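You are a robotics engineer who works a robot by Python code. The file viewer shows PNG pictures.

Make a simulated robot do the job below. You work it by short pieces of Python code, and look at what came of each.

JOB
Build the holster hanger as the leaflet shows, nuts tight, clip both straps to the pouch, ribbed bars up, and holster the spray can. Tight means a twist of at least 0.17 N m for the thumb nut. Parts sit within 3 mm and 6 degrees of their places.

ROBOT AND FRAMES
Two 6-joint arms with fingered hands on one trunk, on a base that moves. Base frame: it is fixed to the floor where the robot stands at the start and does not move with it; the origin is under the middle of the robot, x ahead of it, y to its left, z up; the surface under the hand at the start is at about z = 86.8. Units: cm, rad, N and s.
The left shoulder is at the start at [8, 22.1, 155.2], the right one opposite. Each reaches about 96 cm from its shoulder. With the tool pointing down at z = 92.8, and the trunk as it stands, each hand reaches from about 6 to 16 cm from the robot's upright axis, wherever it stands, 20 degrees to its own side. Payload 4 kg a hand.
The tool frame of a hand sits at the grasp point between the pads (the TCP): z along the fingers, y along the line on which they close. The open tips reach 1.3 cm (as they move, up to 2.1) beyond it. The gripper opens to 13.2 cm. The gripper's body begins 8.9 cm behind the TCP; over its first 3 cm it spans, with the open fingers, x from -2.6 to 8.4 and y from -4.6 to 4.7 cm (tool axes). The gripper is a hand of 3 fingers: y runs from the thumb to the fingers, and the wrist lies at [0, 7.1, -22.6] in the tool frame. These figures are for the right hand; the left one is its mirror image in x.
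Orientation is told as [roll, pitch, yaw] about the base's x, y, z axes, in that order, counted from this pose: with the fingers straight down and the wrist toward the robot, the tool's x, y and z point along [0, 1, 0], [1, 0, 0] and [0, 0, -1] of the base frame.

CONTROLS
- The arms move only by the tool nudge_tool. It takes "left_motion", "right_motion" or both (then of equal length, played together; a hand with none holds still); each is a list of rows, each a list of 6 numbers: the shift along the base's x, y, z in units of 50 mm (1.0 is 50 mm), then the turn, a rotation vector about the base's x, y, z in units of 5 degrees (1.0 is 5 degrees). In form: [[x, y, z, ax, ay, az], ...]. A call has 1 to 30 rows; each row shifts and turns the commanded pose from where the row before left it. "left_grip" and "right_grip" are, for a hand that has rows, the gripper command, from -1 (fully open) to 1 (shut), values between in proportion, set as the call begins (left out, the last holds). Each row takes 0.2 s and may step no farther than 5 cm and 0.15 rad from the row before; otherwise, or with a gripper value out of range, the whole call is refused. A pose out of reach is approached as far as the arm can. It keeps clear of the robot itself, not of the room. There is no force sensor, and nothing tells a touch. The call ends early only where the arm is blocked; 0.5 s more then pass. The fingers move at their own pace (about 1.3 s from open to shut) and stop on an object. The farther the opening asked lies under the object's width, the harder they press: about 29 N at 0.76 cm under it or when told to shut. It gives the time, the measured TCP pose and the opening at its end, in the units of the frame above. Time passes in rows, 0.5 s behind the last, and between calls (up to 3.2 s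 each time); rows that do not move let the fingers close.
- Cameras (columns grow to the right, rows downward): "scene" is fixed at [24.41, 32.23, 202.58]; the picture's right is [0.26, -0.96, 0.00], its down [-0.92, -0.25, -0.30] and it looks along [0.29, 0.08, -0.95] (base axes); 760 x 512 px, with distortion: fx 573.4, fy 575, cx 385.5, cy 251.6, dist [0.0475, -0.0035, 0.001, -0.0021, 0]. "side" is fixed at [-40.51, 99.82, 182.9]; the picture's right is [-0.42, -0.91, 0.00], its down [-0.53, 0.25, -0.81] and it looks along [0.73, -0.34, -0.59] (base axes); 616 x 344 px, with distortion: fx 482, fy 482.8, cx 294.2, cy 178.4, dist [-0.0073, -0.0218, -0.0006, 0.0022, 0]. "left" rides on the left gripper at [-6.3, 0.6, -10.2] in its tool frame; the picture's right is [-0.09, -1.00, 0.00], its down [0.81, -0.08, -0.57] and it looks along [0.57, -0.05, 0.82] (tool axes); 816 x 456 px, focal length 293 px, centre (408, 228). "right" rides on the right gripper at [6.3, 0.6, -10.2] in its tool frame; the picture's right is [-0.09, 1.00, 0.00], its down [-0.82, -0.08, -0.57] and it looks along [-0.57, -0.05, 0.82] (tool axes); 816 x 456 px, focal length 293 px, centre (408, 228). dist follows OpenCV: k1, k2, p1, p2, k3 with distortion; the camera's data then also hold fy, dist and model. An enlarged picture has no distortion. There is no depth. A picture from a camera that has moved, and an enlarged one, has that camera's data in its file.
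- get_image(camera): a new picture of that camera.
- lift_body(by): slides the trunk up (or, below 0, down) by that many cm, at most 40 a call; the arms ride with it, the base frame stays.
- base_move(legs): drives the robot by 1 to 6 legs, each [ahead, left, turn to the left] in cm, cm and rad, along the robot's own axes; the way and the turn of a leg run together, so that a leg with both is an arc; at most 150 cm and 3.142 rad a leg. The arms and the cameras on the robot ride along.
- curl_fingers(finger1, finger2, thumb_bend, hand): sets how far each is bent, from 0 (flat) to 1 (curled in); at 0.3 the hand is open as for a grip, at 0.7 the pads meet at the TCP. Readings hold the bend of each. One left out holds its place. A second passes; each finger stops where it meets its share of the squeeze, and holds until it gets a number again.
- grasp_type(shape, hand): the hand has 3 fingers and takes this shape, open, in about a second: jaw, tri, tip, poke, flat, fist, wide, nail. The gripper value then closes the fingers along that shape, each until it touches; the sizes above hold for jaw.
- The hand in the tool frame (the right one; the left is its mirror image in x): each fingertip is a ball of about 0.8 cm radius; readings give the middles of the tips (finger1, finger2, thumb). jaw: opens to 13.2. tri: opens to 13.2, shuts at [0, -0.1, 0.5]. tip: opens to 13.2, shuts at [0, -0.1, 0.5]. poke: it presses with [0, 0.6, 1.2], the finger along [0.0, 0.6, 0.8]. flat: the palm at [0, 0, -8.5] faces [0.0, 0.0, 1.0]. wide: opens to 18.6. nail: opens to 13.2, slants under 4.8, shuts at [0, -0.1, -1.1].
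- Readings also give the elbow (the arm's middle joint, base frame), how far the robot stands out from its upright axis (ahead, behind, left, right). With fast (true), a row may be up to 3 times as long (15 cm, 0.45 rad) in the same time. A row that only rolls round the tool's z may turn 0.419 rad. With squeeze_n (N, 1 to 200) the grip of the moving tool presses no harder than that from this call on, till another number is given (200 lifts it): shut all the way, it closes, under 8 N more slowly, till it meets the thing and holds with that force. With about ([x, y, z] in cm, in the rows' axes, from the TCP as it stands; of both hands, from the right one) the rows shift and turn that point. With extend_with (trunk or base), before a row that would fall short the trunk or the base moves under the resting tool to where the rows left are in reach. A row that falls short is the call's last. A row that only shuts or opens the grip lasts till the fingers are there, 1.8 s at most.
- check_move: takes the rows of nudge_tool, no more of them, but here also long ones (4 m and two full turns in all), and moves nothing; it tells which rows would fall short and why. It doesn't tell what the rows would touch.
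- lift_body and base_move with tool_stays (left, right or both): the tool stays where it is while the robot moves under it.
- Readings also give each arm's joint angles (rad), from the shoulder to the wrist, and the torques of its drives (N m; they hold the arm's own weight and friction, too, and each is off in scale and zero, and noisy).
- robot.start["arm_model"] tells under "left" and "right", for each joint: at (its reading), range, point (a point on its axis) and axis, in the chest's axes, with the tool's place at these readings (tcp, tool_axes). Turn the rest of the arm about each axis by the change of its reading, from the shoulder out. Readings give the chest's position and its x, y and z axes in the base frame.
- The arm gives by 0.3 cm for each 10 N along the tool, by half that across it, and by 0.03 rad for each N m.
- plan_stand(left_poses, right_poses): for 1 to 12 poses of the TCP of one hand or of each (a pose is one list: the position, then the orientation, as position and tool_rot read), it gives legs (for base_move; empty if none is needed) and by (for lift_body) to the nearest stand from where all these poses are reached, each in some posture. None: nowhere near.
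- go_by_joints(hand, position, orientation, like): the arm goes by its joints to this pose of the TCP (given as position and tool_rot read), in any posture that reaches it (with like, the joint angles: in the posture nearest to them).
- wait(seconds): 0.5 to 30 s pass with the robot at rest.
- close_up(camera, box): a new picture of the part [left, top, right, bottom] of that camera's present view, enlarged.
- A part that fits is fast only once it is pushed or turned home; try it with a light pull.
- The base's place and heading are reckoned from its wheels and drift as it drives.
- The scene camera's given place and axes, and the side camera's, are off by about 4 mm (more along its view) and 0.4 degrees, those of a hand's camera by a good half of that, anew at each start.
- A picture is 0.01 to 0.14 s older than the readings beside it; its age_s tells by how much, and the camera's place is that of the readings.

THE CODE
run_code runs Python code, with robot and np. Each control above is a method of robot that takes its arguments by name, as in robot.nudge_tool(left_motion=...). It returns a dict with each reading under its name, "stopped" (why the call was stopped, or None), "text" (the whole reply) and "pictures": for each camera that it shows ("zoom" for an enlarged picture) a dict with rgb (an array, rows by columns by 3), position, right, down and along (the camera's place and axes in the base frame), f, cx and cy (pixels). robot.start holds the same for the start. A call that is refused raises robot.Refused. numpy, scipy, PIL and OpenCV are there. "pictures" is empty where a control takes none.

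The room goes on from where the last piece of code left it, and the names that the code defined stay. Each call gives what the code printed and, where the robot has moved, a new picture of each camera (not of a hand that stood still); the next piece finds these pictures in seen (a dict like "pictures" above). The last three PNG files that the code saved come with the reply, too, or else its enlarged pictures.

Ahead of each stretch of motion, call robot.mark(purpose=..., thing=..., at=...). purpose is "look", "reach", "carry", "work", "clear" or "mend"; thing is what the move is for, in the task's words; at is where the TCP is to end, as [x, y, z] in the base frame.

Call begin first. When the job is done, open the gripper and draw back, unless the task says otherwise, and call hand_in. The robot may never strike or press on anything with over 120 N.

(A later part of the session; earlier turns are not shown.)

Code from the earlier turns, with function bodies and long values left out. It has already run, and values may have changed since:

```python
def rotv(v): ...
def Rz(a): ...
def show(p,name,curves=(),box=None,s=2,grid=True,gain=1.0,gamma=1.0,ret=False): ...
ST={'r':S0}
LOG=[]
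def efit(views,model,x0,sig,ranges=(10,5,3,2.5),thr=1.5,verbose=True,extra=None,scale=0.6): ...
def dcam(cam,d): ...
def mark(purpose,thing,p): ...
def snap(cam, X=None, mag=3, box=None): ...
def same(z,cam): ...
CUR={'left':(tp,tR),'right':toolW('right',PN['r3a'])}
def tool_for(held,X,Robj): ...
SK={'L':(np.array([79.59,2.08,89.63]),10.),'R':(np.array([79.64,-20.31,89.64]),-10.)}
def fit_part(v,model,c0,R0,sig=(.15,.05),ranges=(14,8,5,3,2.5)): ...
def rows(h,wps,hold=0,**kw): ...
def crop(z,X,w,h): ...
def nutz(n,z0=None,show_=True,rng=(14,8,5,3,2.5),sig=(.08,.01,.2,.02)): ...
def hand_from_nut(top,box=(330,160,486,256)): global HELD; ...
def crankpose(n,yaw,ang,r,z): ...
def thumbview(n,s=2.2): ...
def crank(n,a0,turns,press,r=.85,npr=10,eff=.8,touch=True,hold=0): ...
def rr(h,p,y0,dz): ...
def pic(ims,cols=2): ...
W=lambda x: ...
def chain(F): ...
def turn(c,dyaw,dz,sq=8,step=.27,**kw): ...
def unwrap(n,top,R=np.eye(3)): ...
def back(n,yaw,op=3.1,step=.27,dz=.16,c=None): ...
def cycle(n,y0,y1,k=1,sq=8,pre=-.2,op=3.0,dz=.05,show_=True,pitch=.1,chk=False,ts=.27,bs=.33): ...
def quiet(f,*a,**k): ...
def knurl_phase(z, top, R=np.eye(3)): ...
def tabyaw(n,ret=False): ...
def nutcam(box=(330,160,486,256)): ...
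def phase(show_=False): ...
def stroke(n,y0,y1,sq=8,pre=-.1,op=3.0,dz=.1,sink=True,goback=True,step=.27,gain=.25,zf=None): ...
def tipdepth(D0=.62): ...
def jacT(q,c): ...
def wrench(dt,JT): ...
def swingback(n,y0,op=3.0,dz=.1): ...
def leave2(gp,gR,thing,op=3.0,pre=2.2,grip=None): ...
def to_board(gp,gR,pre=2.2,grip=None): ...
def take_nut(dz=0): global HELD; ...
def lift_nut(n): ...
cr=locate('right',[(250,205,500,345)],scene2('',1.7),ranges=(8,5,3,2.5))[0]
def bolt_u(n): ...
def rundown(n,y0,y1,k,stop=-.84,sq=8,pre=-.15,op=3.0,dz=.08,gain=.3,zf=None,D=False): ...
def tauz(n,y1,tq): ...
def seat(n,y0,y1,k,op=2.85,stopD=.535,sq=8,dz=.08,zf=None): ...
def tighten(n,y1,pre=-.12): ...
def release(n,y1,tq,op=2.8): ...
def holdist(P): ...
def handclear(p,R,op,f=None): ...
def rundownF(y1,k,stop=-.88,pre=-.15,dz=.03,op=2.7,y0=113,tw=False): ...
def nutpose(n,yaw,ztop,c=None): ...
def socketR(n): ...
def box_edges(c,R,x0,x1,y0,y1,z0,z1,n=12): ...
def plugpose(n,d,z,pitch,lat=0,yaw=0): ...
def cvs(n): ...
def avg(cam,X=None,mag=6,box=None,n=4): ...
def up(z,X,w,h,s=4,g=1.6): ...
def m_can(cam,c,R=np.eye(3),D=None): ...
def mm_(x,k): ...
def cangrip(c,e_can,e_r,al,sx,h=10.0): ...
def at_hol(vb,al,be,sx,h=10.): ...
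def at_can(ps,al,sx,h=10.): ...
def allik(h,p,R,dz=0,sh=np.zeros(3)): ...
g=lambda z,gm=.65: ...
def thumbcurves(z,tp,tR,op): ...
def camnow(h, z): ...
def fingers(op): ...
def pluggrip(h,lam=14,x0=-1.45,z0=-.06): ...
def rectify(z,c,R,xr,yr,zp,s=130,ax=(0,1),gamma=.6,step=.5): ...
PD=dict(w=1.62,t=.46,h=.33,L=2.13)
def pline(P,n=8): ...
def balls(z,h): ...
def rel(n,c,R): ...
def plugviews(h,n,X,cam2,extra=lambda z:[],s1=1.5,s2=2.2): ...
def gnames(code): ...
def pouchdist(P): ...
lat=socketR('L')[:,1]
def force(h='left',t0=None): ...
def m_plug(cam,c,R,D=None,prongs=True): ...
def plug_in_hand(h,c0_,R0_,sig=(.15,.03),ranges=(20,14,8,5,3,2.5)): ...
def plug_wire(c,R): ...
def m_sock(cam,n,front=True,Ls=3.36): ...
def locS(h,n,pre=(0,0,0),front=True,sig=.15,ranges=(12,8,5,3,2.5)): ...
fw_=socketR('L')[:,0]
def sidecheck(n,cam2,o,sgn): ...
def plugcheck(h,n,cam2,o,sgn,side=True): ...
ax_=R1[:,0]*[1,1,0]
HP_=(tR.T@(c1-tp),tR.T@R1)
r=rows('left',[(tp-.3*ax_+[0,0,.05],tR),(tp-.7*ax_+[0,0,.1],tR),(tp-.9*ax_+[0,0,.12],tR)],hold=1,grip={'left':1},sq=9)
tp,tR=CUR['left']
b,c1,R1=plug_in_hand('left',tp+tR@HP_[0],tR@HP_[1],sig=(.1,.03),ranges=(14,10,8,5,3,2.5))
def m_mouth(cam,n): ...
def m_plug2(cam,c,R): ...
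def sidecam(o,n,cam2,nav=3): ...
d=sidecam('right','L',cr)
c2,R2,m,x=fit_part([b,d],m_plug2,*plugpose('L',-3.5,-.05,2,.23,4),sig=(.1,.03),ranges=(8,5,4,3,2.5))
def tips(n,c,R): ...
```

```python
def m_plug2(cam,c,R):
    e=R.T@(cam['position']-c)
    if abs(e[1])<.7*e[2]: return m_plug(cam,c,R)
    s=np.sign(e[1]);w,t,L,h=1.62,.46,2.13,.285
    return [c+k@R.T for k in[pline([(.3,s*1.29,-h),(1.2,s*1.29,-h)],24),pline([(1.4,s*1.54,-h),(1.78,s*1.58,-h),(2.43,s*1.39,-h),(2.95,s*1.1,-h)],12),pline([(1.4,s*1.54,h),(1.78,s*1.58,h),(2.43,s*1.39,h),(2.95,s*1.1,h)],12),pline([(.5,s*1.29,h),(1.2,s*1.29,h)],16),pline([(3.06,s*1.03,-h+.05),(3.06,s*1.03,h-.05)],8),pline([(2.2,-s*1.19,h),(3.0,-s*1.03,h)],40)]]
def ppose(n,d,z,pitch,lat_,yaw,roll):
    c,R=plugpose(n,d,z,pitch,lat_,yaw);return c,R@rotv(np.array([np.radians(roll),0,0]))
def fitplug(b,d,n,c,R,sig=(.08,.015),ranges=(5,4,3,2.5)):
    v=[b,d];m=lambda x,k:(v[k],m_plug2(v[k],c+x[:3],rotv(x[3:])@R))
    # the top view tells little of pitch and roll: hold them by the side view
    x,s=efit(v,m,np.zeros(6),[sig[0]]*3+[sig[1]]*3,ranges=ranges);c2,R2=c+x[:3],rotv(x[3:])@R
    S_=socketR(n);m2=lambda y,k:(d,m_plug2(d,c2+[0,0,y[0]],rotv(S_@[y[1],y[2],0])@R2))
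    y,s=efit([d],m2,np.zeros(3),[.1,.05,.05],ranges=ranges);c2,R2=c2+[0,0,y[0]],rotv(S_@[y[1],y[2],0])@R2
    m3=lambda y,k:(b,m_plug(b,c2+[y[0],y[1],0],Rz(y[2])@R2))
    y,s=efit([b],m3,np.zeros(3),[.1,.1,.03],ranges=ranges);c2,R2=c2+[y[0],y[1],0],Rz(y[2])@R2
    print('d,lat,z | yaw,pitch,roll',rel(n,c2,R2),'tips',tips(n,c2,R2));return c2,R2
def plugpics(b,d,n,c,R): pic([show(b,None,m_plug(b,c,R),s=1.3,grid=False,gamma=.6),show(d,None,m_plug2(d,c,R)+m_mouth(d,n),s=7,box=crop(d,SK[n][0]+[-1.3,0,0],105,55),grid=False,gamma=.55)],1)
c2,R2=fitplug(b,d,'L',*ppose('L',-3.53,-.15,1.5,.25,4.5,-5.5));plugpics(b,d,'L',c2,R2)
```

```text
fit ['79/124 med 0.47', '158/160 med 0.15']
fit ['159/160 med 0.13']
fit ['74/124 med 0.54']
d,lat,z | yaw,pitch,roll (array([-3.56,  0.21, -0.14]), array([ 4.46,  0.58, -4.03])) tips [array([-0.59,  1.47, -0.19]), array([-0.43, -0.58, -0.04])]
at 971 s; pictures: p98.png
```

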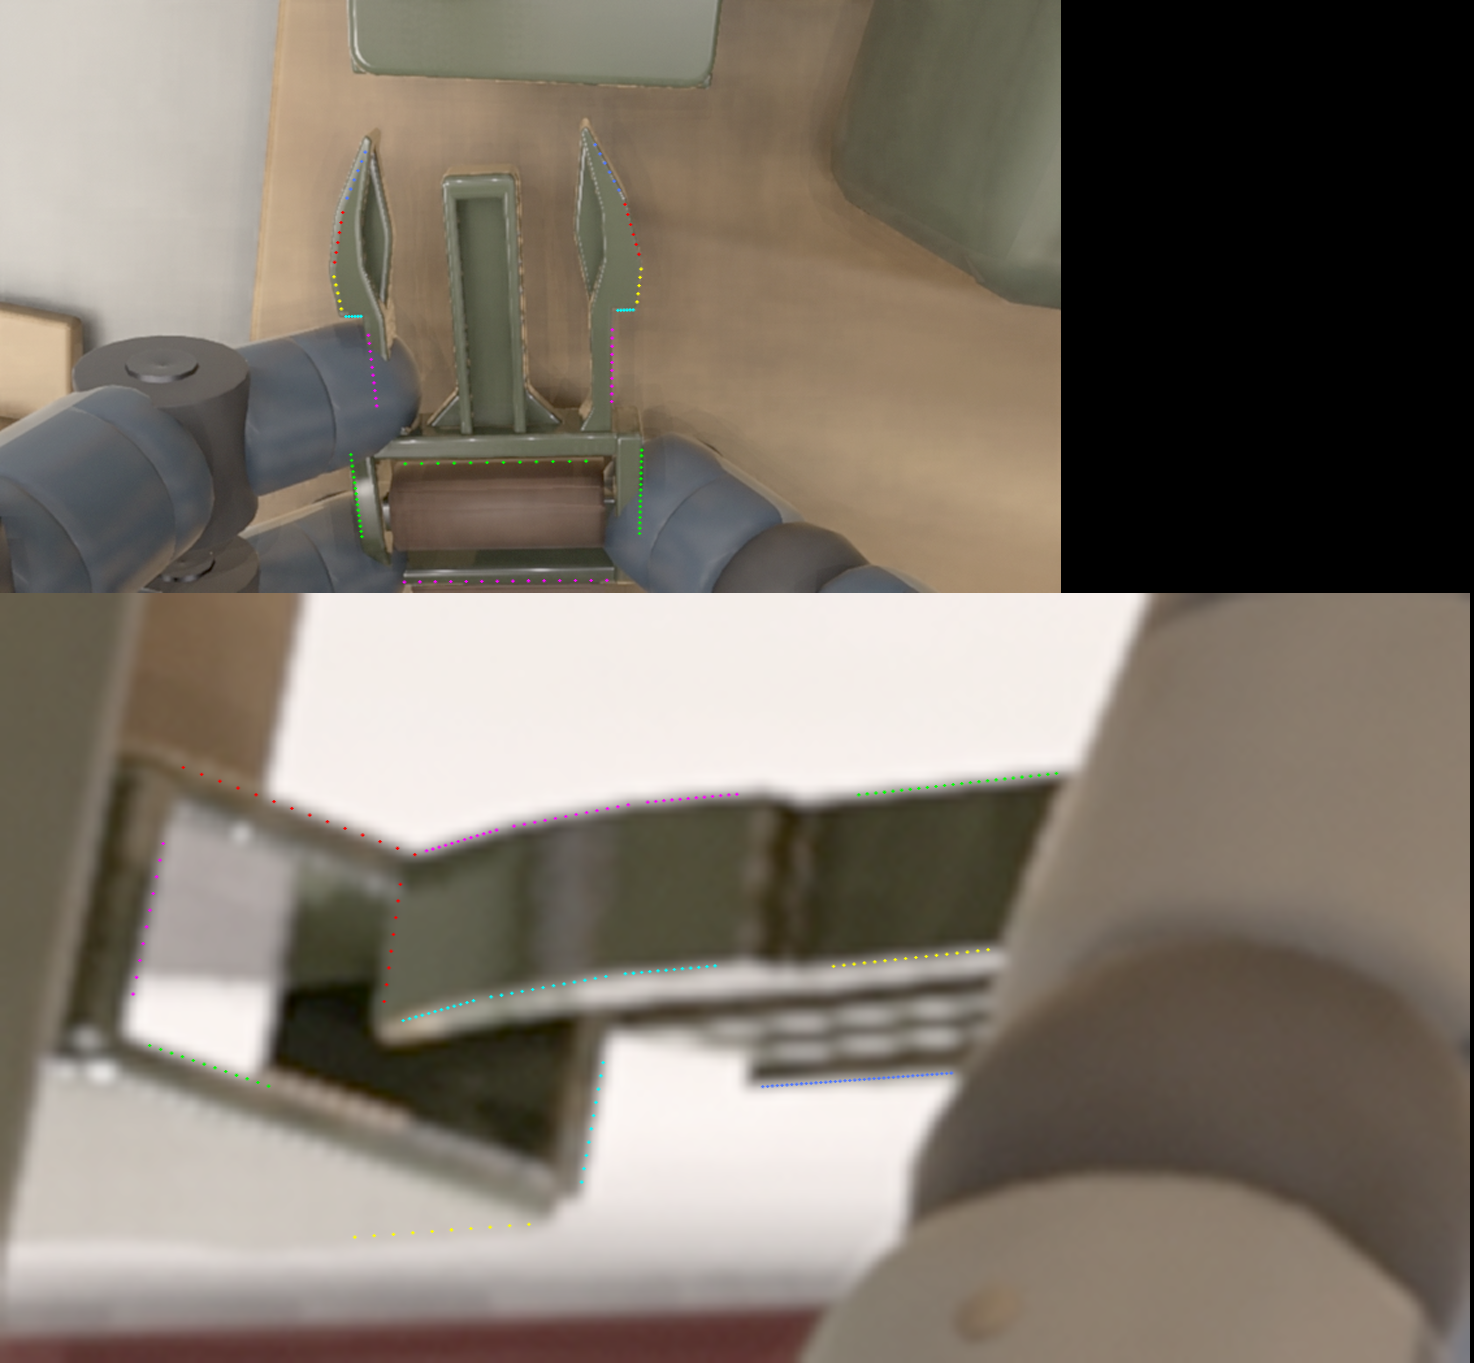

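```python
tp,tR=CUR['left'];HP_=(tR.T@(c2-tp),tR.T@R2)
ps=[tool_for(HP_,*ppose('L',*a)) for a in[(-3.55,-.05,.3,.12,2.5,-2),(-3.45,0,0,0,0,0),(-3.38,0,0,0,0,0)]]
mark('carry','left strap plug to the socket mouth',ps[-1][0])
rows('left',ps,hold=2,grip={'left':1},sq=13)
def measure(h,n,o,cam2,show_=True):
    global HP_
    quiet(locS,h,n);tp,tR=CUR[h]
    b=camnow(h,snap(h,box=[290,65,530,235]));d=quiet(sidecam,o,n,cam2)
    c,R=fitplug(b,d,n,tp+tR@HP_[0],tR@HP_[1],ranges=(8,5,4,3,2.5));HP_=(tR.T@(c-tp),tR.T@R);print('tips in plug frame',[(R.T@(tp+tR@np.array(F_)-c)).round(2) for F_ in ST['r'][h+'_fingertips']])
    plugpics(b,d,n,c,R);return c,R
c2,R2=measure('left','L','right',cr)
```

```text
left at [75.15  1.1  90.11] yaw 92.6 off [-0.08 -0.08  0.35] [-0.45 -0.28  0.03] open 2.21 t 971.7 chest z 139.48
fit ['73/124 med 0.62', '155/160 med 0.11']
fit ['155/160 med 0.11']
fit ['69/124 med 0.75']
d,lat,z | yaw,pitch,roll (array([-3.43, -0.05,  0.11]), array([-0.24, -0.86, -0.05])) tips [array([-0.36,  0.97,  0.06]), array([-0.37, -1.09,  0.06])]
tips in plug frame [array([ 0.38,  1.68, -0.19]), array([-1.95,  1.95, -0.45]), array([-1.26, -1.97, -0.26])]
at 972 s; pictures: scene, left, side, p99.png
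```

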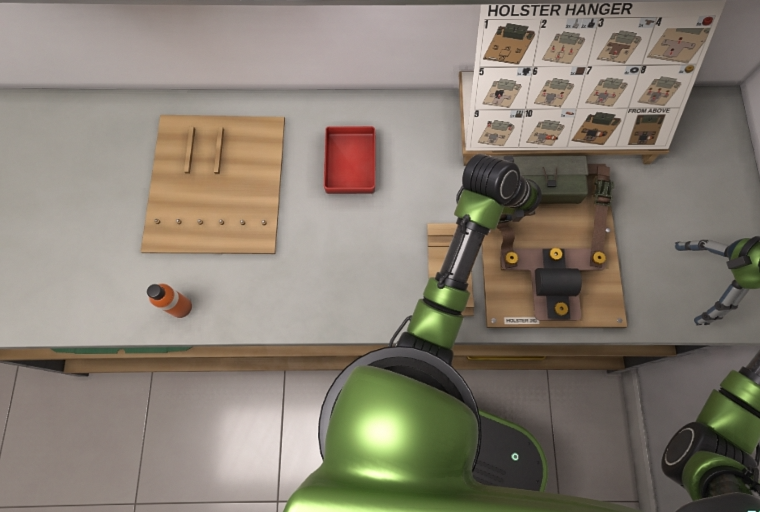

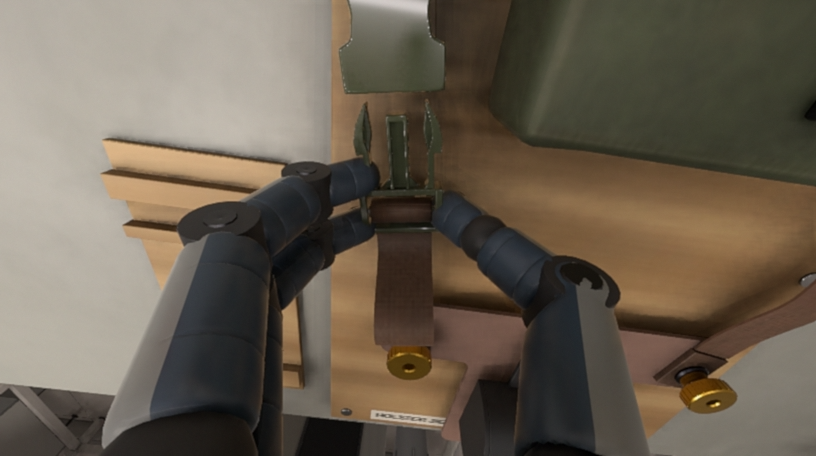

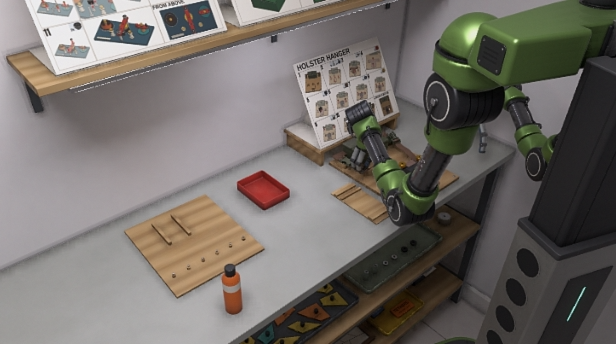

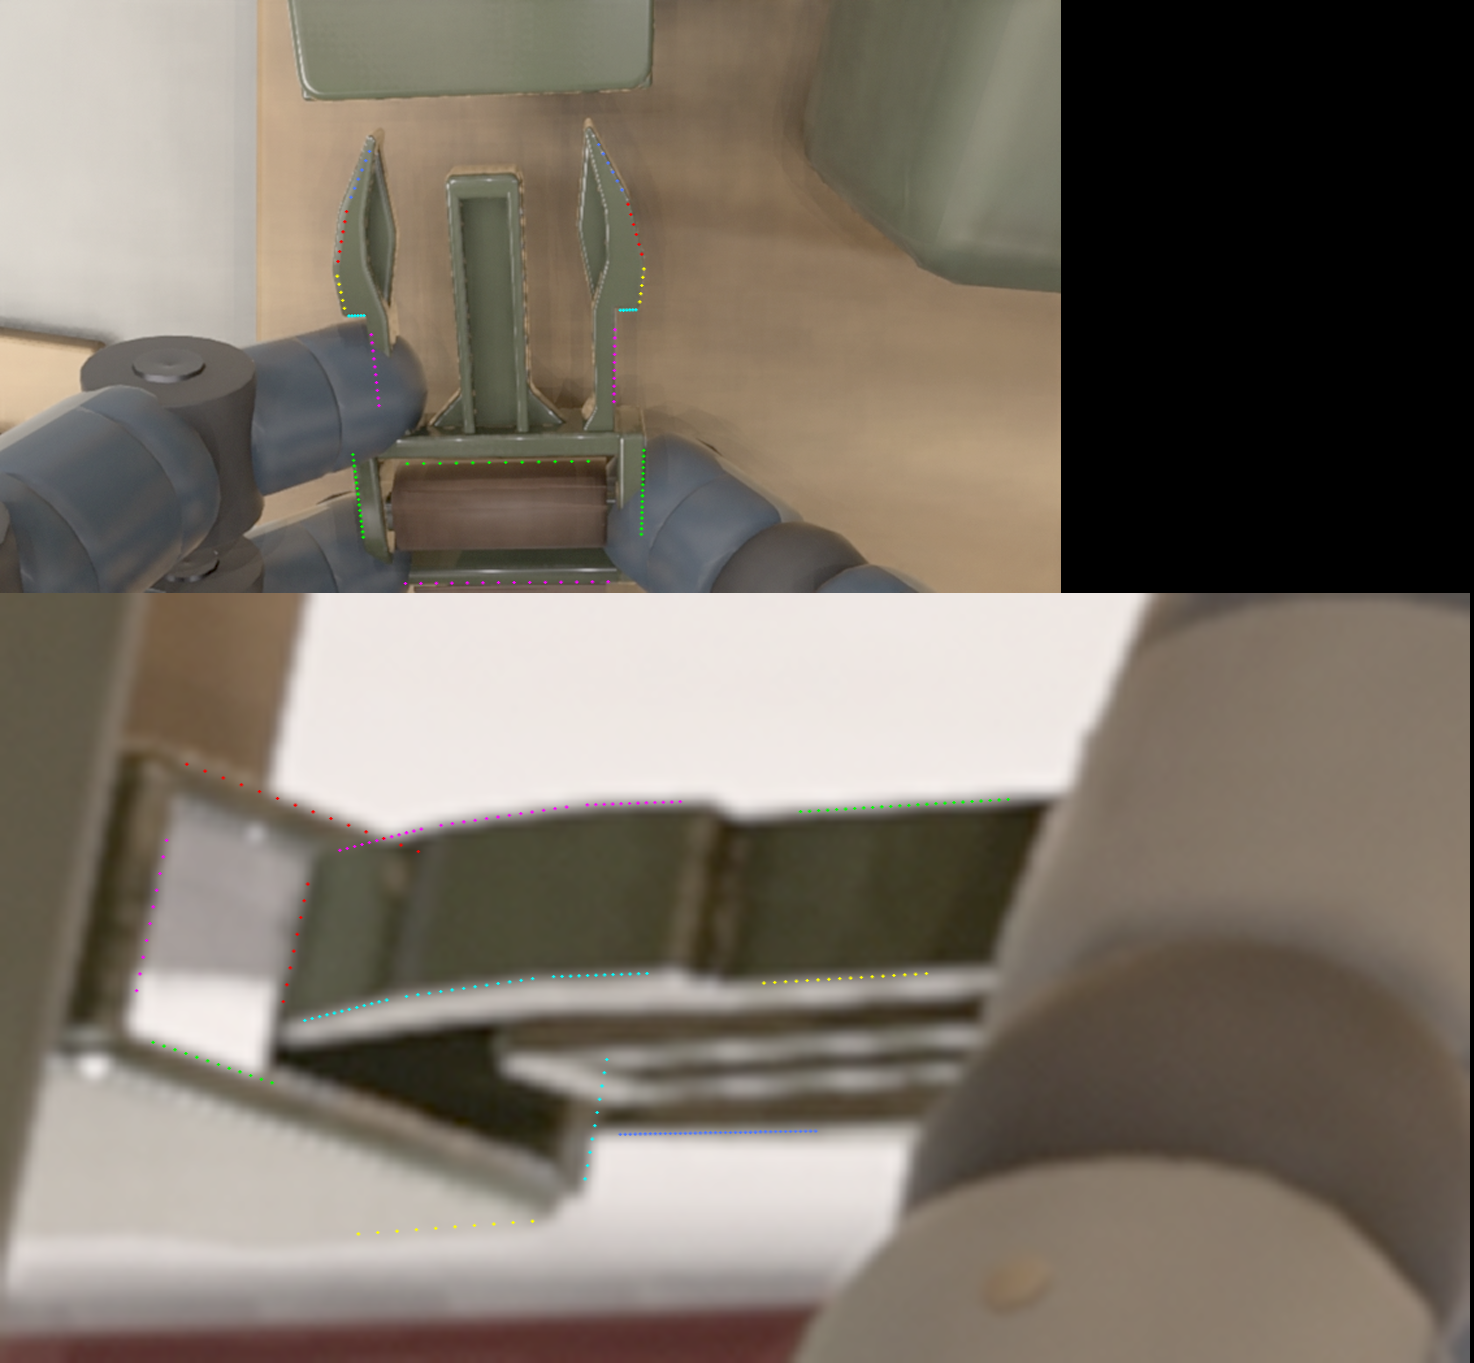

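```python
tp,tR=CUR['left'];TQ0=np.array(ST['r']['left_joint torques'])
mark('work','push the left plug into its socket',tp+2.1*fw_)
rows('left',[(tp+.15*fw_+[0,0,-.01],tR),(tp+.28*fw_+[0,0,-.02]+.01*lat,tR)],hold=1)
print(force());c2,R2=measure('left','L','right',cr)
```

```text
left at [75.44  1.26 89.9 ] yaw 92.6 off [-0.03  0.05  0.05] [-0.12 -0.31  0.08] open 2.21 t 972.5 chest z 139.48
[ 0.61 -0.26 -0.25  0.    0.02  0.03]
fit ['61/124 med 0.77', '155/160 med 0.16']
fit ['154/160 med 0.15']
fit ['67/124 med 0.68']
d,lat,z | yaw,pitch,roll (array([-3.15,  0.  ,  0.04]), array([-0.47, -0.8 , -0.05])) tips [array([-0.08,  1.01,  0.  ]), array([-0.1 , -1.05,  0.  ])]
tips in plug frame [array([ 0.4 ,  1.68, -0.11]), array([-1.93,  1.93, -0.38]), array([-1.22, -1.98, -0.19])]
at 972 s; pictures: scene, side, p100.png
```

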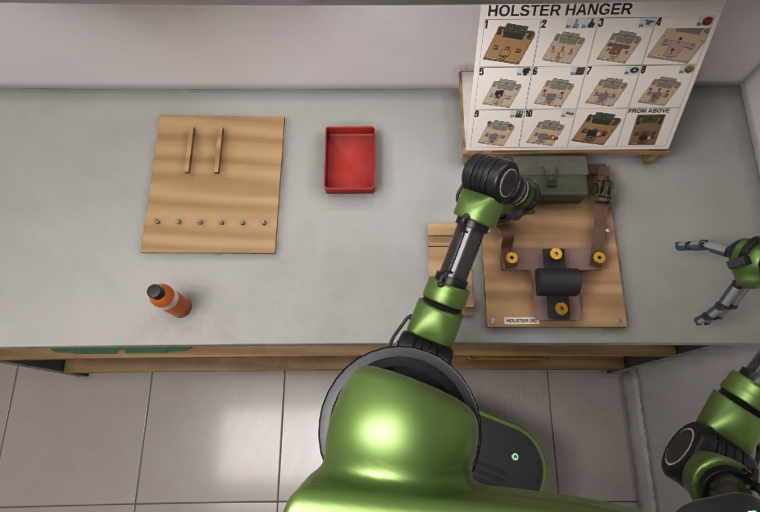

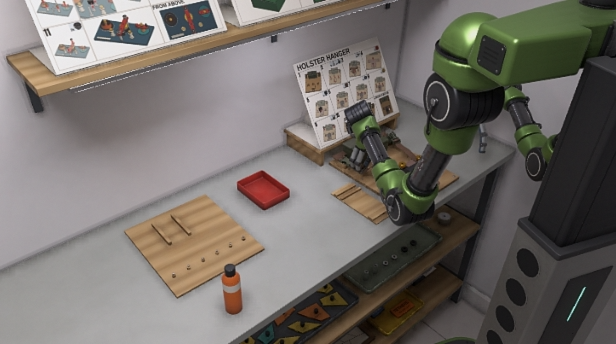

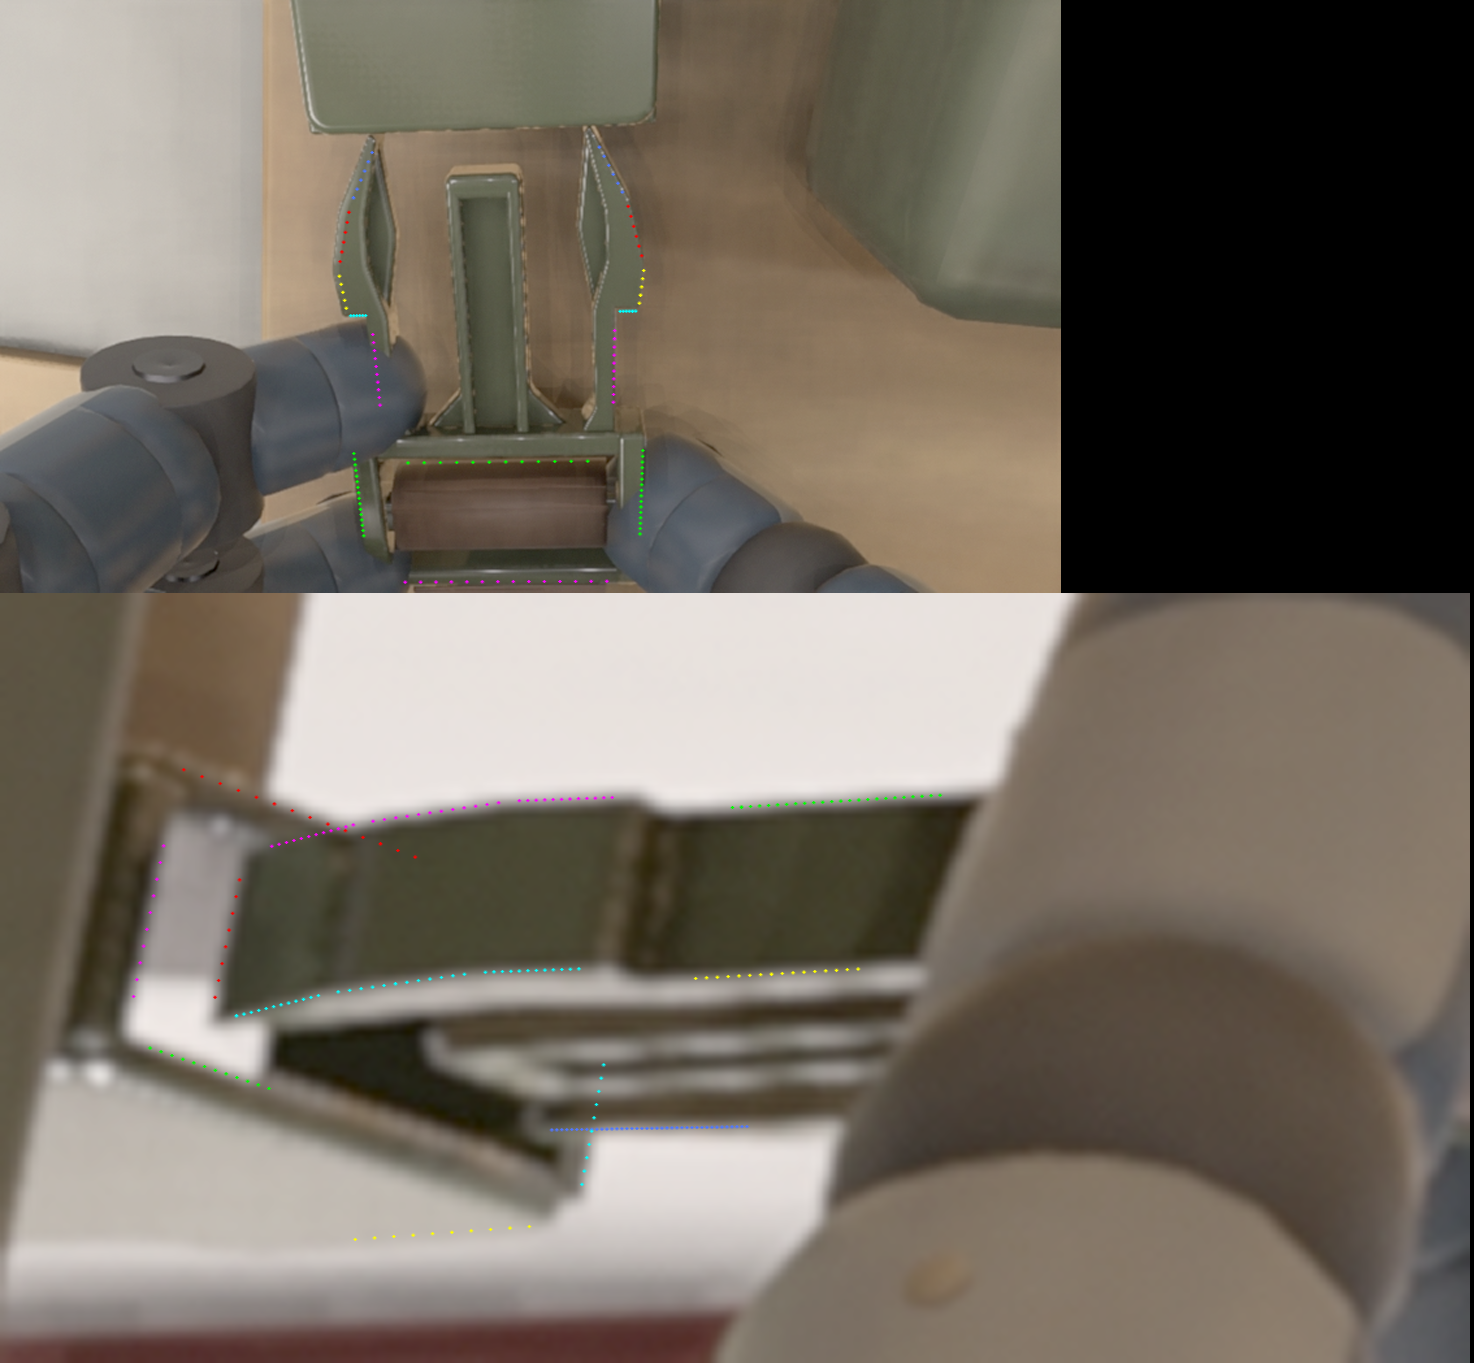

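```python
tp,tR=CUR['left']
rows('left',[(tp+s_*fw_+[0,0,.01],tR) for s_ in(.15,.3,.45,.6)],hold=1)
print(force());c2,R2=measure('left','L','right',cr)
```

```text
left at [76.09  1.3  89.98] yaw 92.6 off [ 0.01 -0.05  0.09] [-0.11 -0.12  0.04] open 2.21 t 973.6 chest z 139.4
[ 0.52 -0.11  0.14  0.01  0.02 -0.02]
fit ['55/124 med 0.69', '136/160 med 0.18']
fit ['138/160 med 0.18']
fit ['55/124 med 0.73']
d,lat,z | yaw,pitch,roll (array([-2.58, -0.05,  0.1 ]), array([-0.63, -1.1 , -0.48])) tips [array([0.49, 0.95, 0.03]), array([ 0.47, -1.11,  0.05])]
tips in plug frame [array([ 0.4 ,  1.68, -0.09]), array([-1.92,  1.93, -0.37]), array([-1.2 , -1.99, -0.2 ])]
at 974 s; pictures: scene, left, side, p101.png
```

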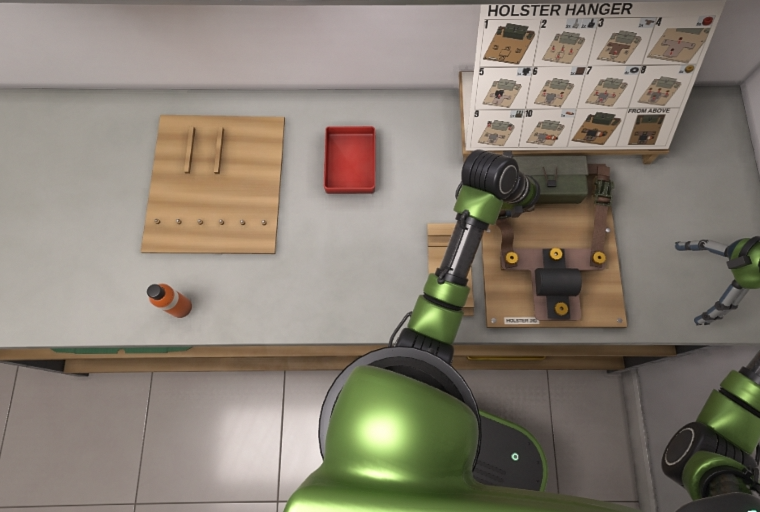

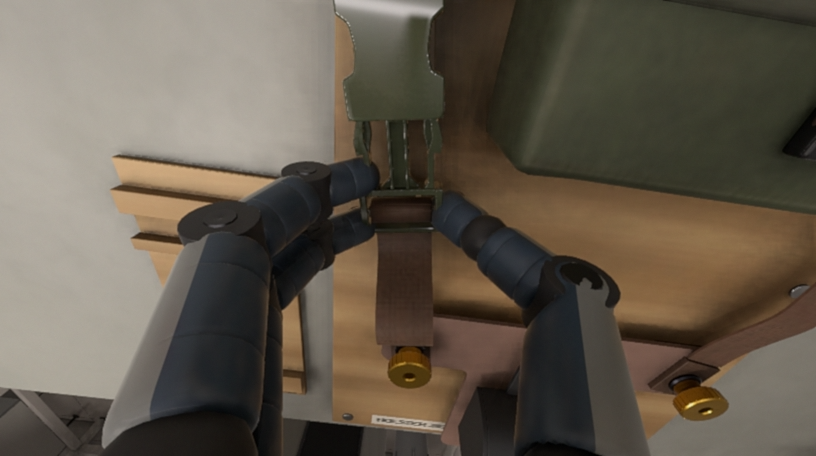

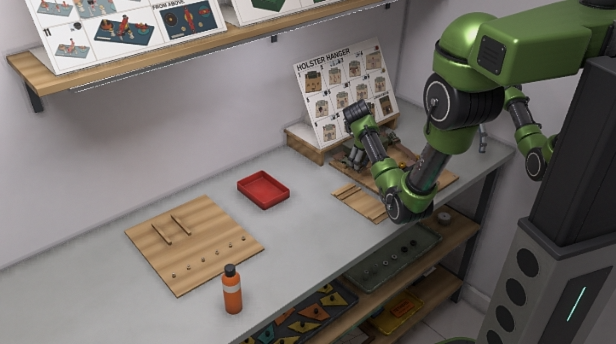

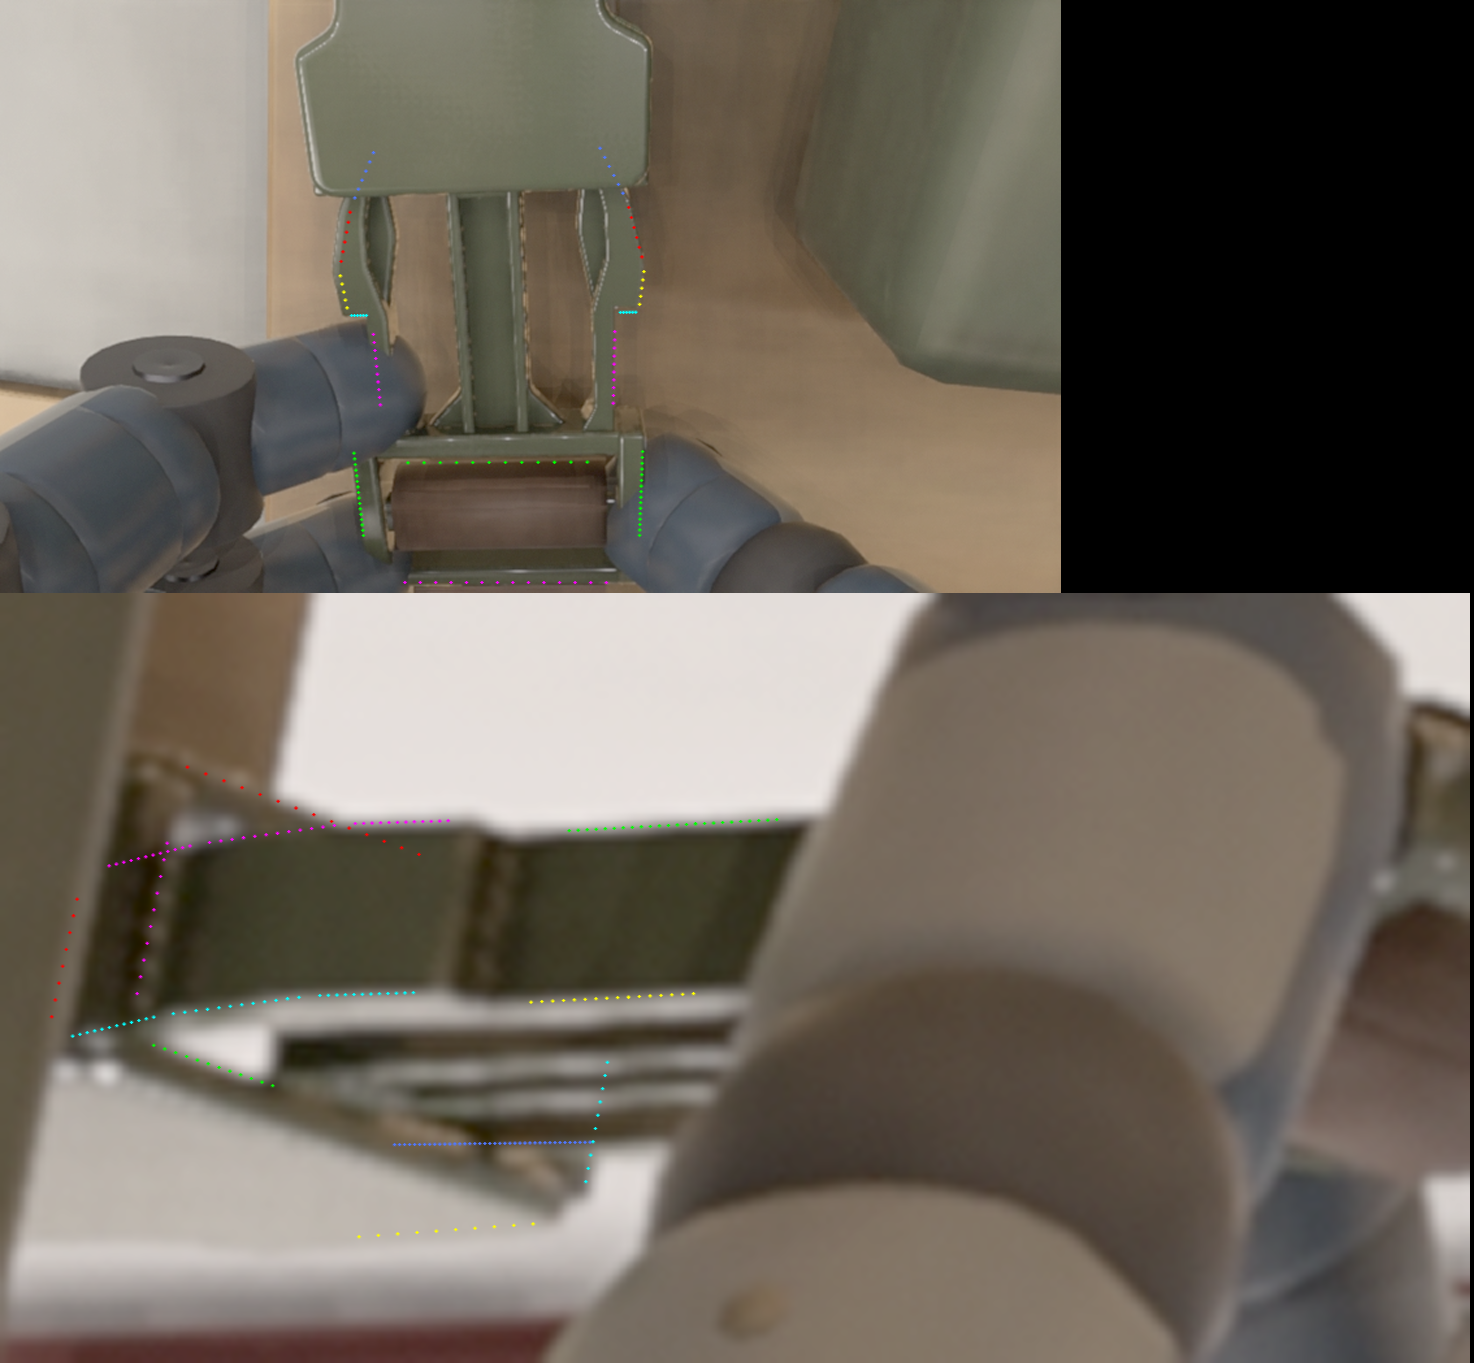

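```python
tp,tR=CUR['left']
rows('left',[(tp+s_*fw_+[0,0,-.06*s_/.7]+.03*lat,tR) for s_ in(.2,.4,.55,.7)],hold=1)
def look_in(h,n,o,cam2):
    global HP_
    quiet(locS,h,n);tp,tR=CUR[h];c,R=tp+tR@HP_[0],tR@HP_[1]
    b=camnow(h,snap(h,box=[290,65,530,235]));d=same(snap(o,SK[n][0]+[-1.5,0,0],6),cam2)
    print('if no slip',rel(n,c,R),ST['r'][h+'_fingertips'],ST['r'][h+'_opening'])
    pic([show(b,None,m_plug(b,c,R),s=1.5,grid=False,gamma=.6),show(d,None,[],s=3,box=(250,110,660,330),grid=False,gamma=.55)],1);return b,c,R
print(force());b,c2,R2=look_in('left','L','right',cr)
```

```text
left at [76.65  1.46 90.04] yaw 92.4 off [-0.11  0.01  0.15] [-0.09  0.   -0.08] open 2.13 t 974.8 chest z 139.51
[ 5.04  0.75  0.66  0.01  0.02 -0.01]
if no slip (array([-1.96, -0.01,  0.03]), array([-0.66, -1.06, -0.5 ])) [[-1.18, 1.75, 0.51], [1.18, 1.9, 0.56], [0.02, -1.81, 0.37]] 2.13
at 975 s; pictures: scene, left, side, p102.png
```

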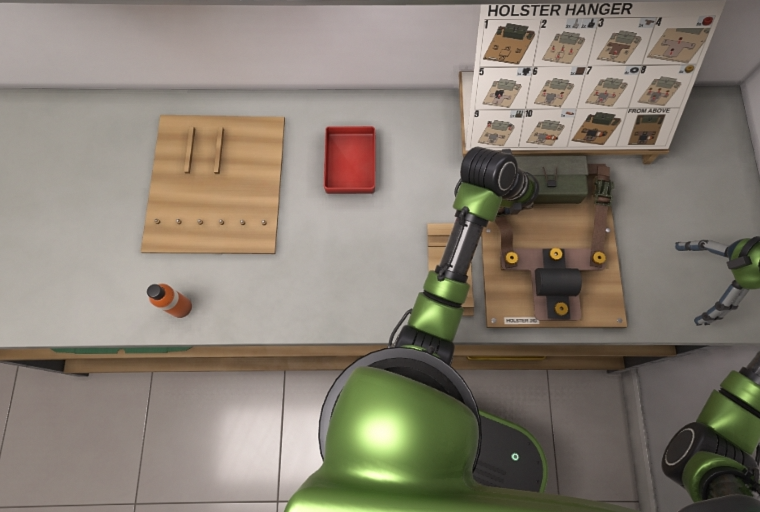

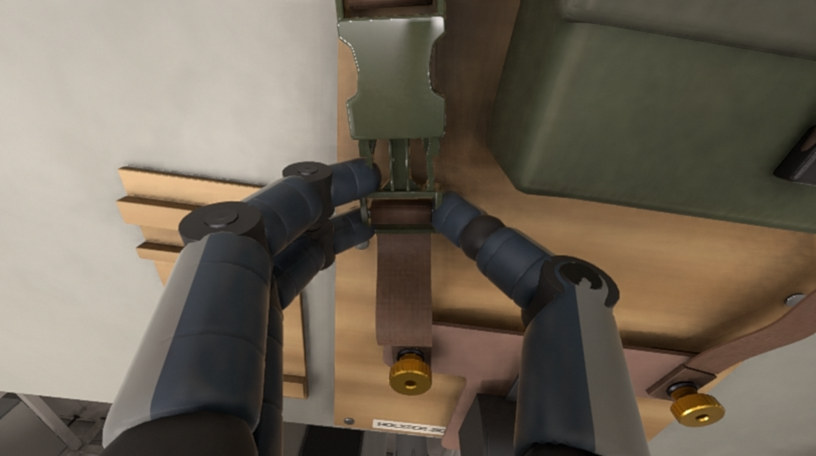

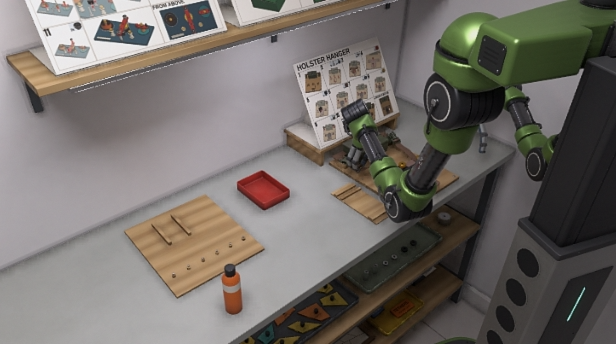

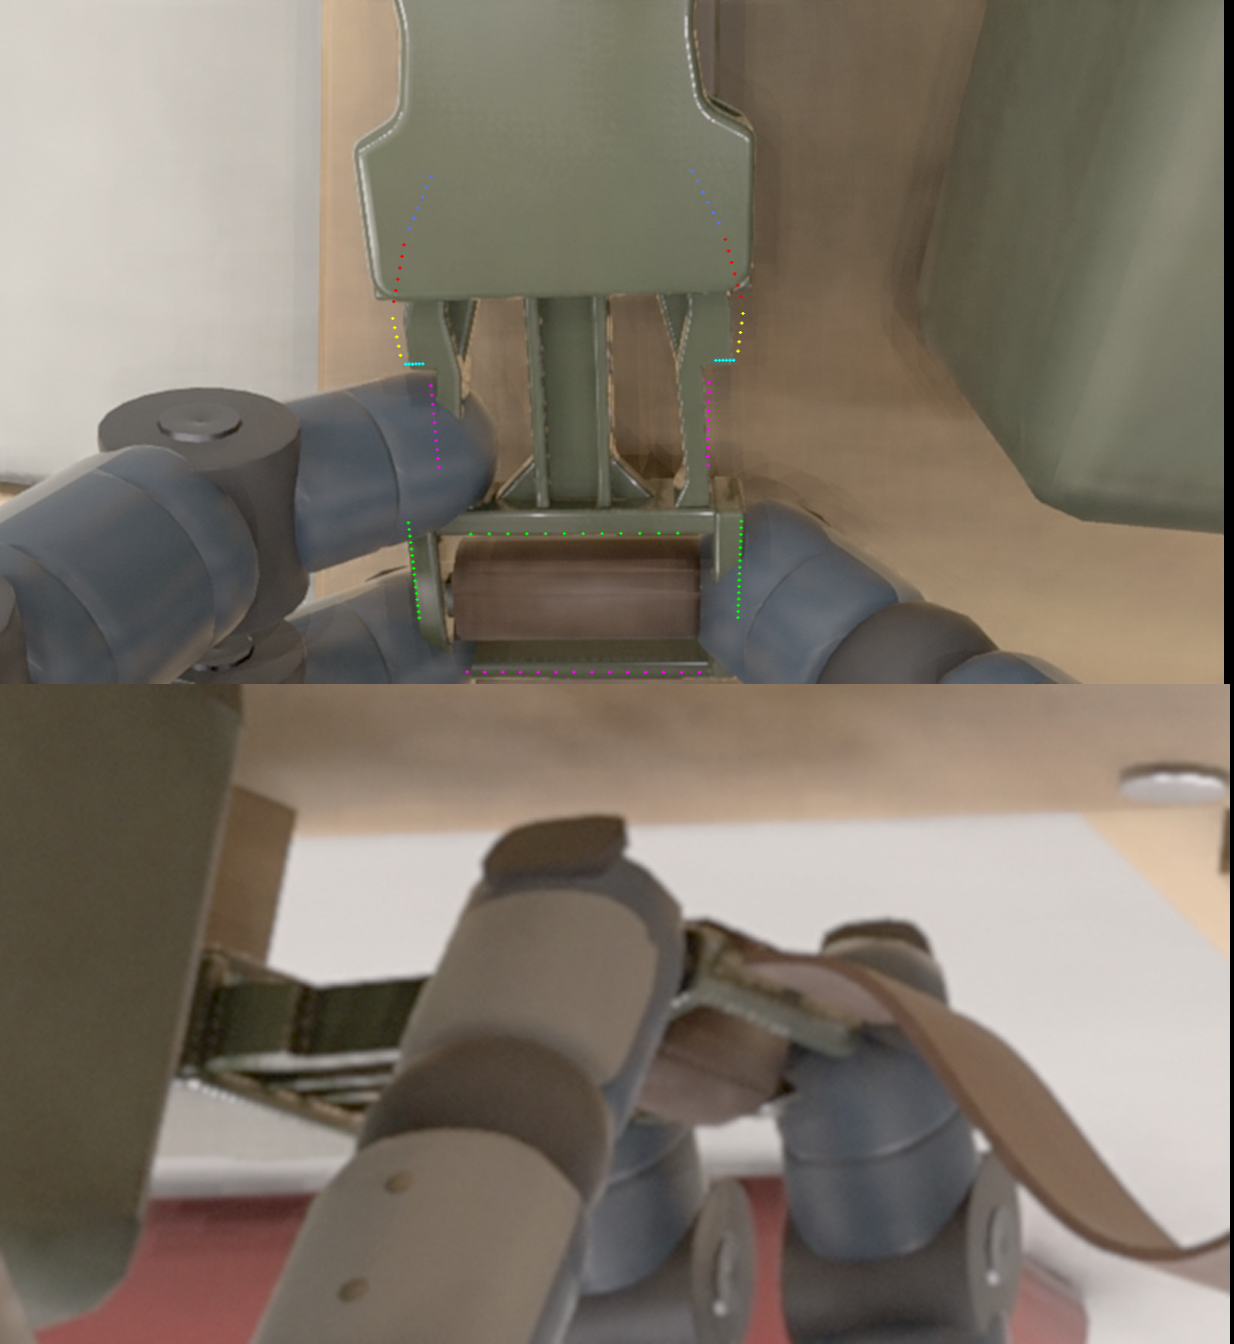

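```python
tp,tR=CUR['left'];print([(a,round(float(handclear(tp+a*fw_,tR,2.1,pouchdist)),2)) for a in(.8,1.2,1.6,2)])
rows('left',[(tp+s_*fw_,tR) for s_ in(.2,.42,.62,.8)],hold=1)
print(force());b,c2,R2=look_in('left','L','right',cr)
```

```text
[(0.8, 0.5), (1.2, 0.11), (1.6, -0.28), (2, -0.68)]
left at [77.42  1.61 89.93] yaw 92.6 off [-0.03  0.03  0.05] [-0.01  0.04  0.12] open 2.19 t 975.9 chest z 139.51
[ 5.27 -0.79  1.23  0.02  0.01  0.09]
if no slip (array([-1.16,  0.01, -0.1 ]), array([-0.64, -1.37, -0.46])) [[-1.18, 1.75, 0.51], [1.18, 1.88, 0.55], [0.02, -1.81, 0.37]] 2.19
at 976 s; pictures: scene, left, side, p103.png
```

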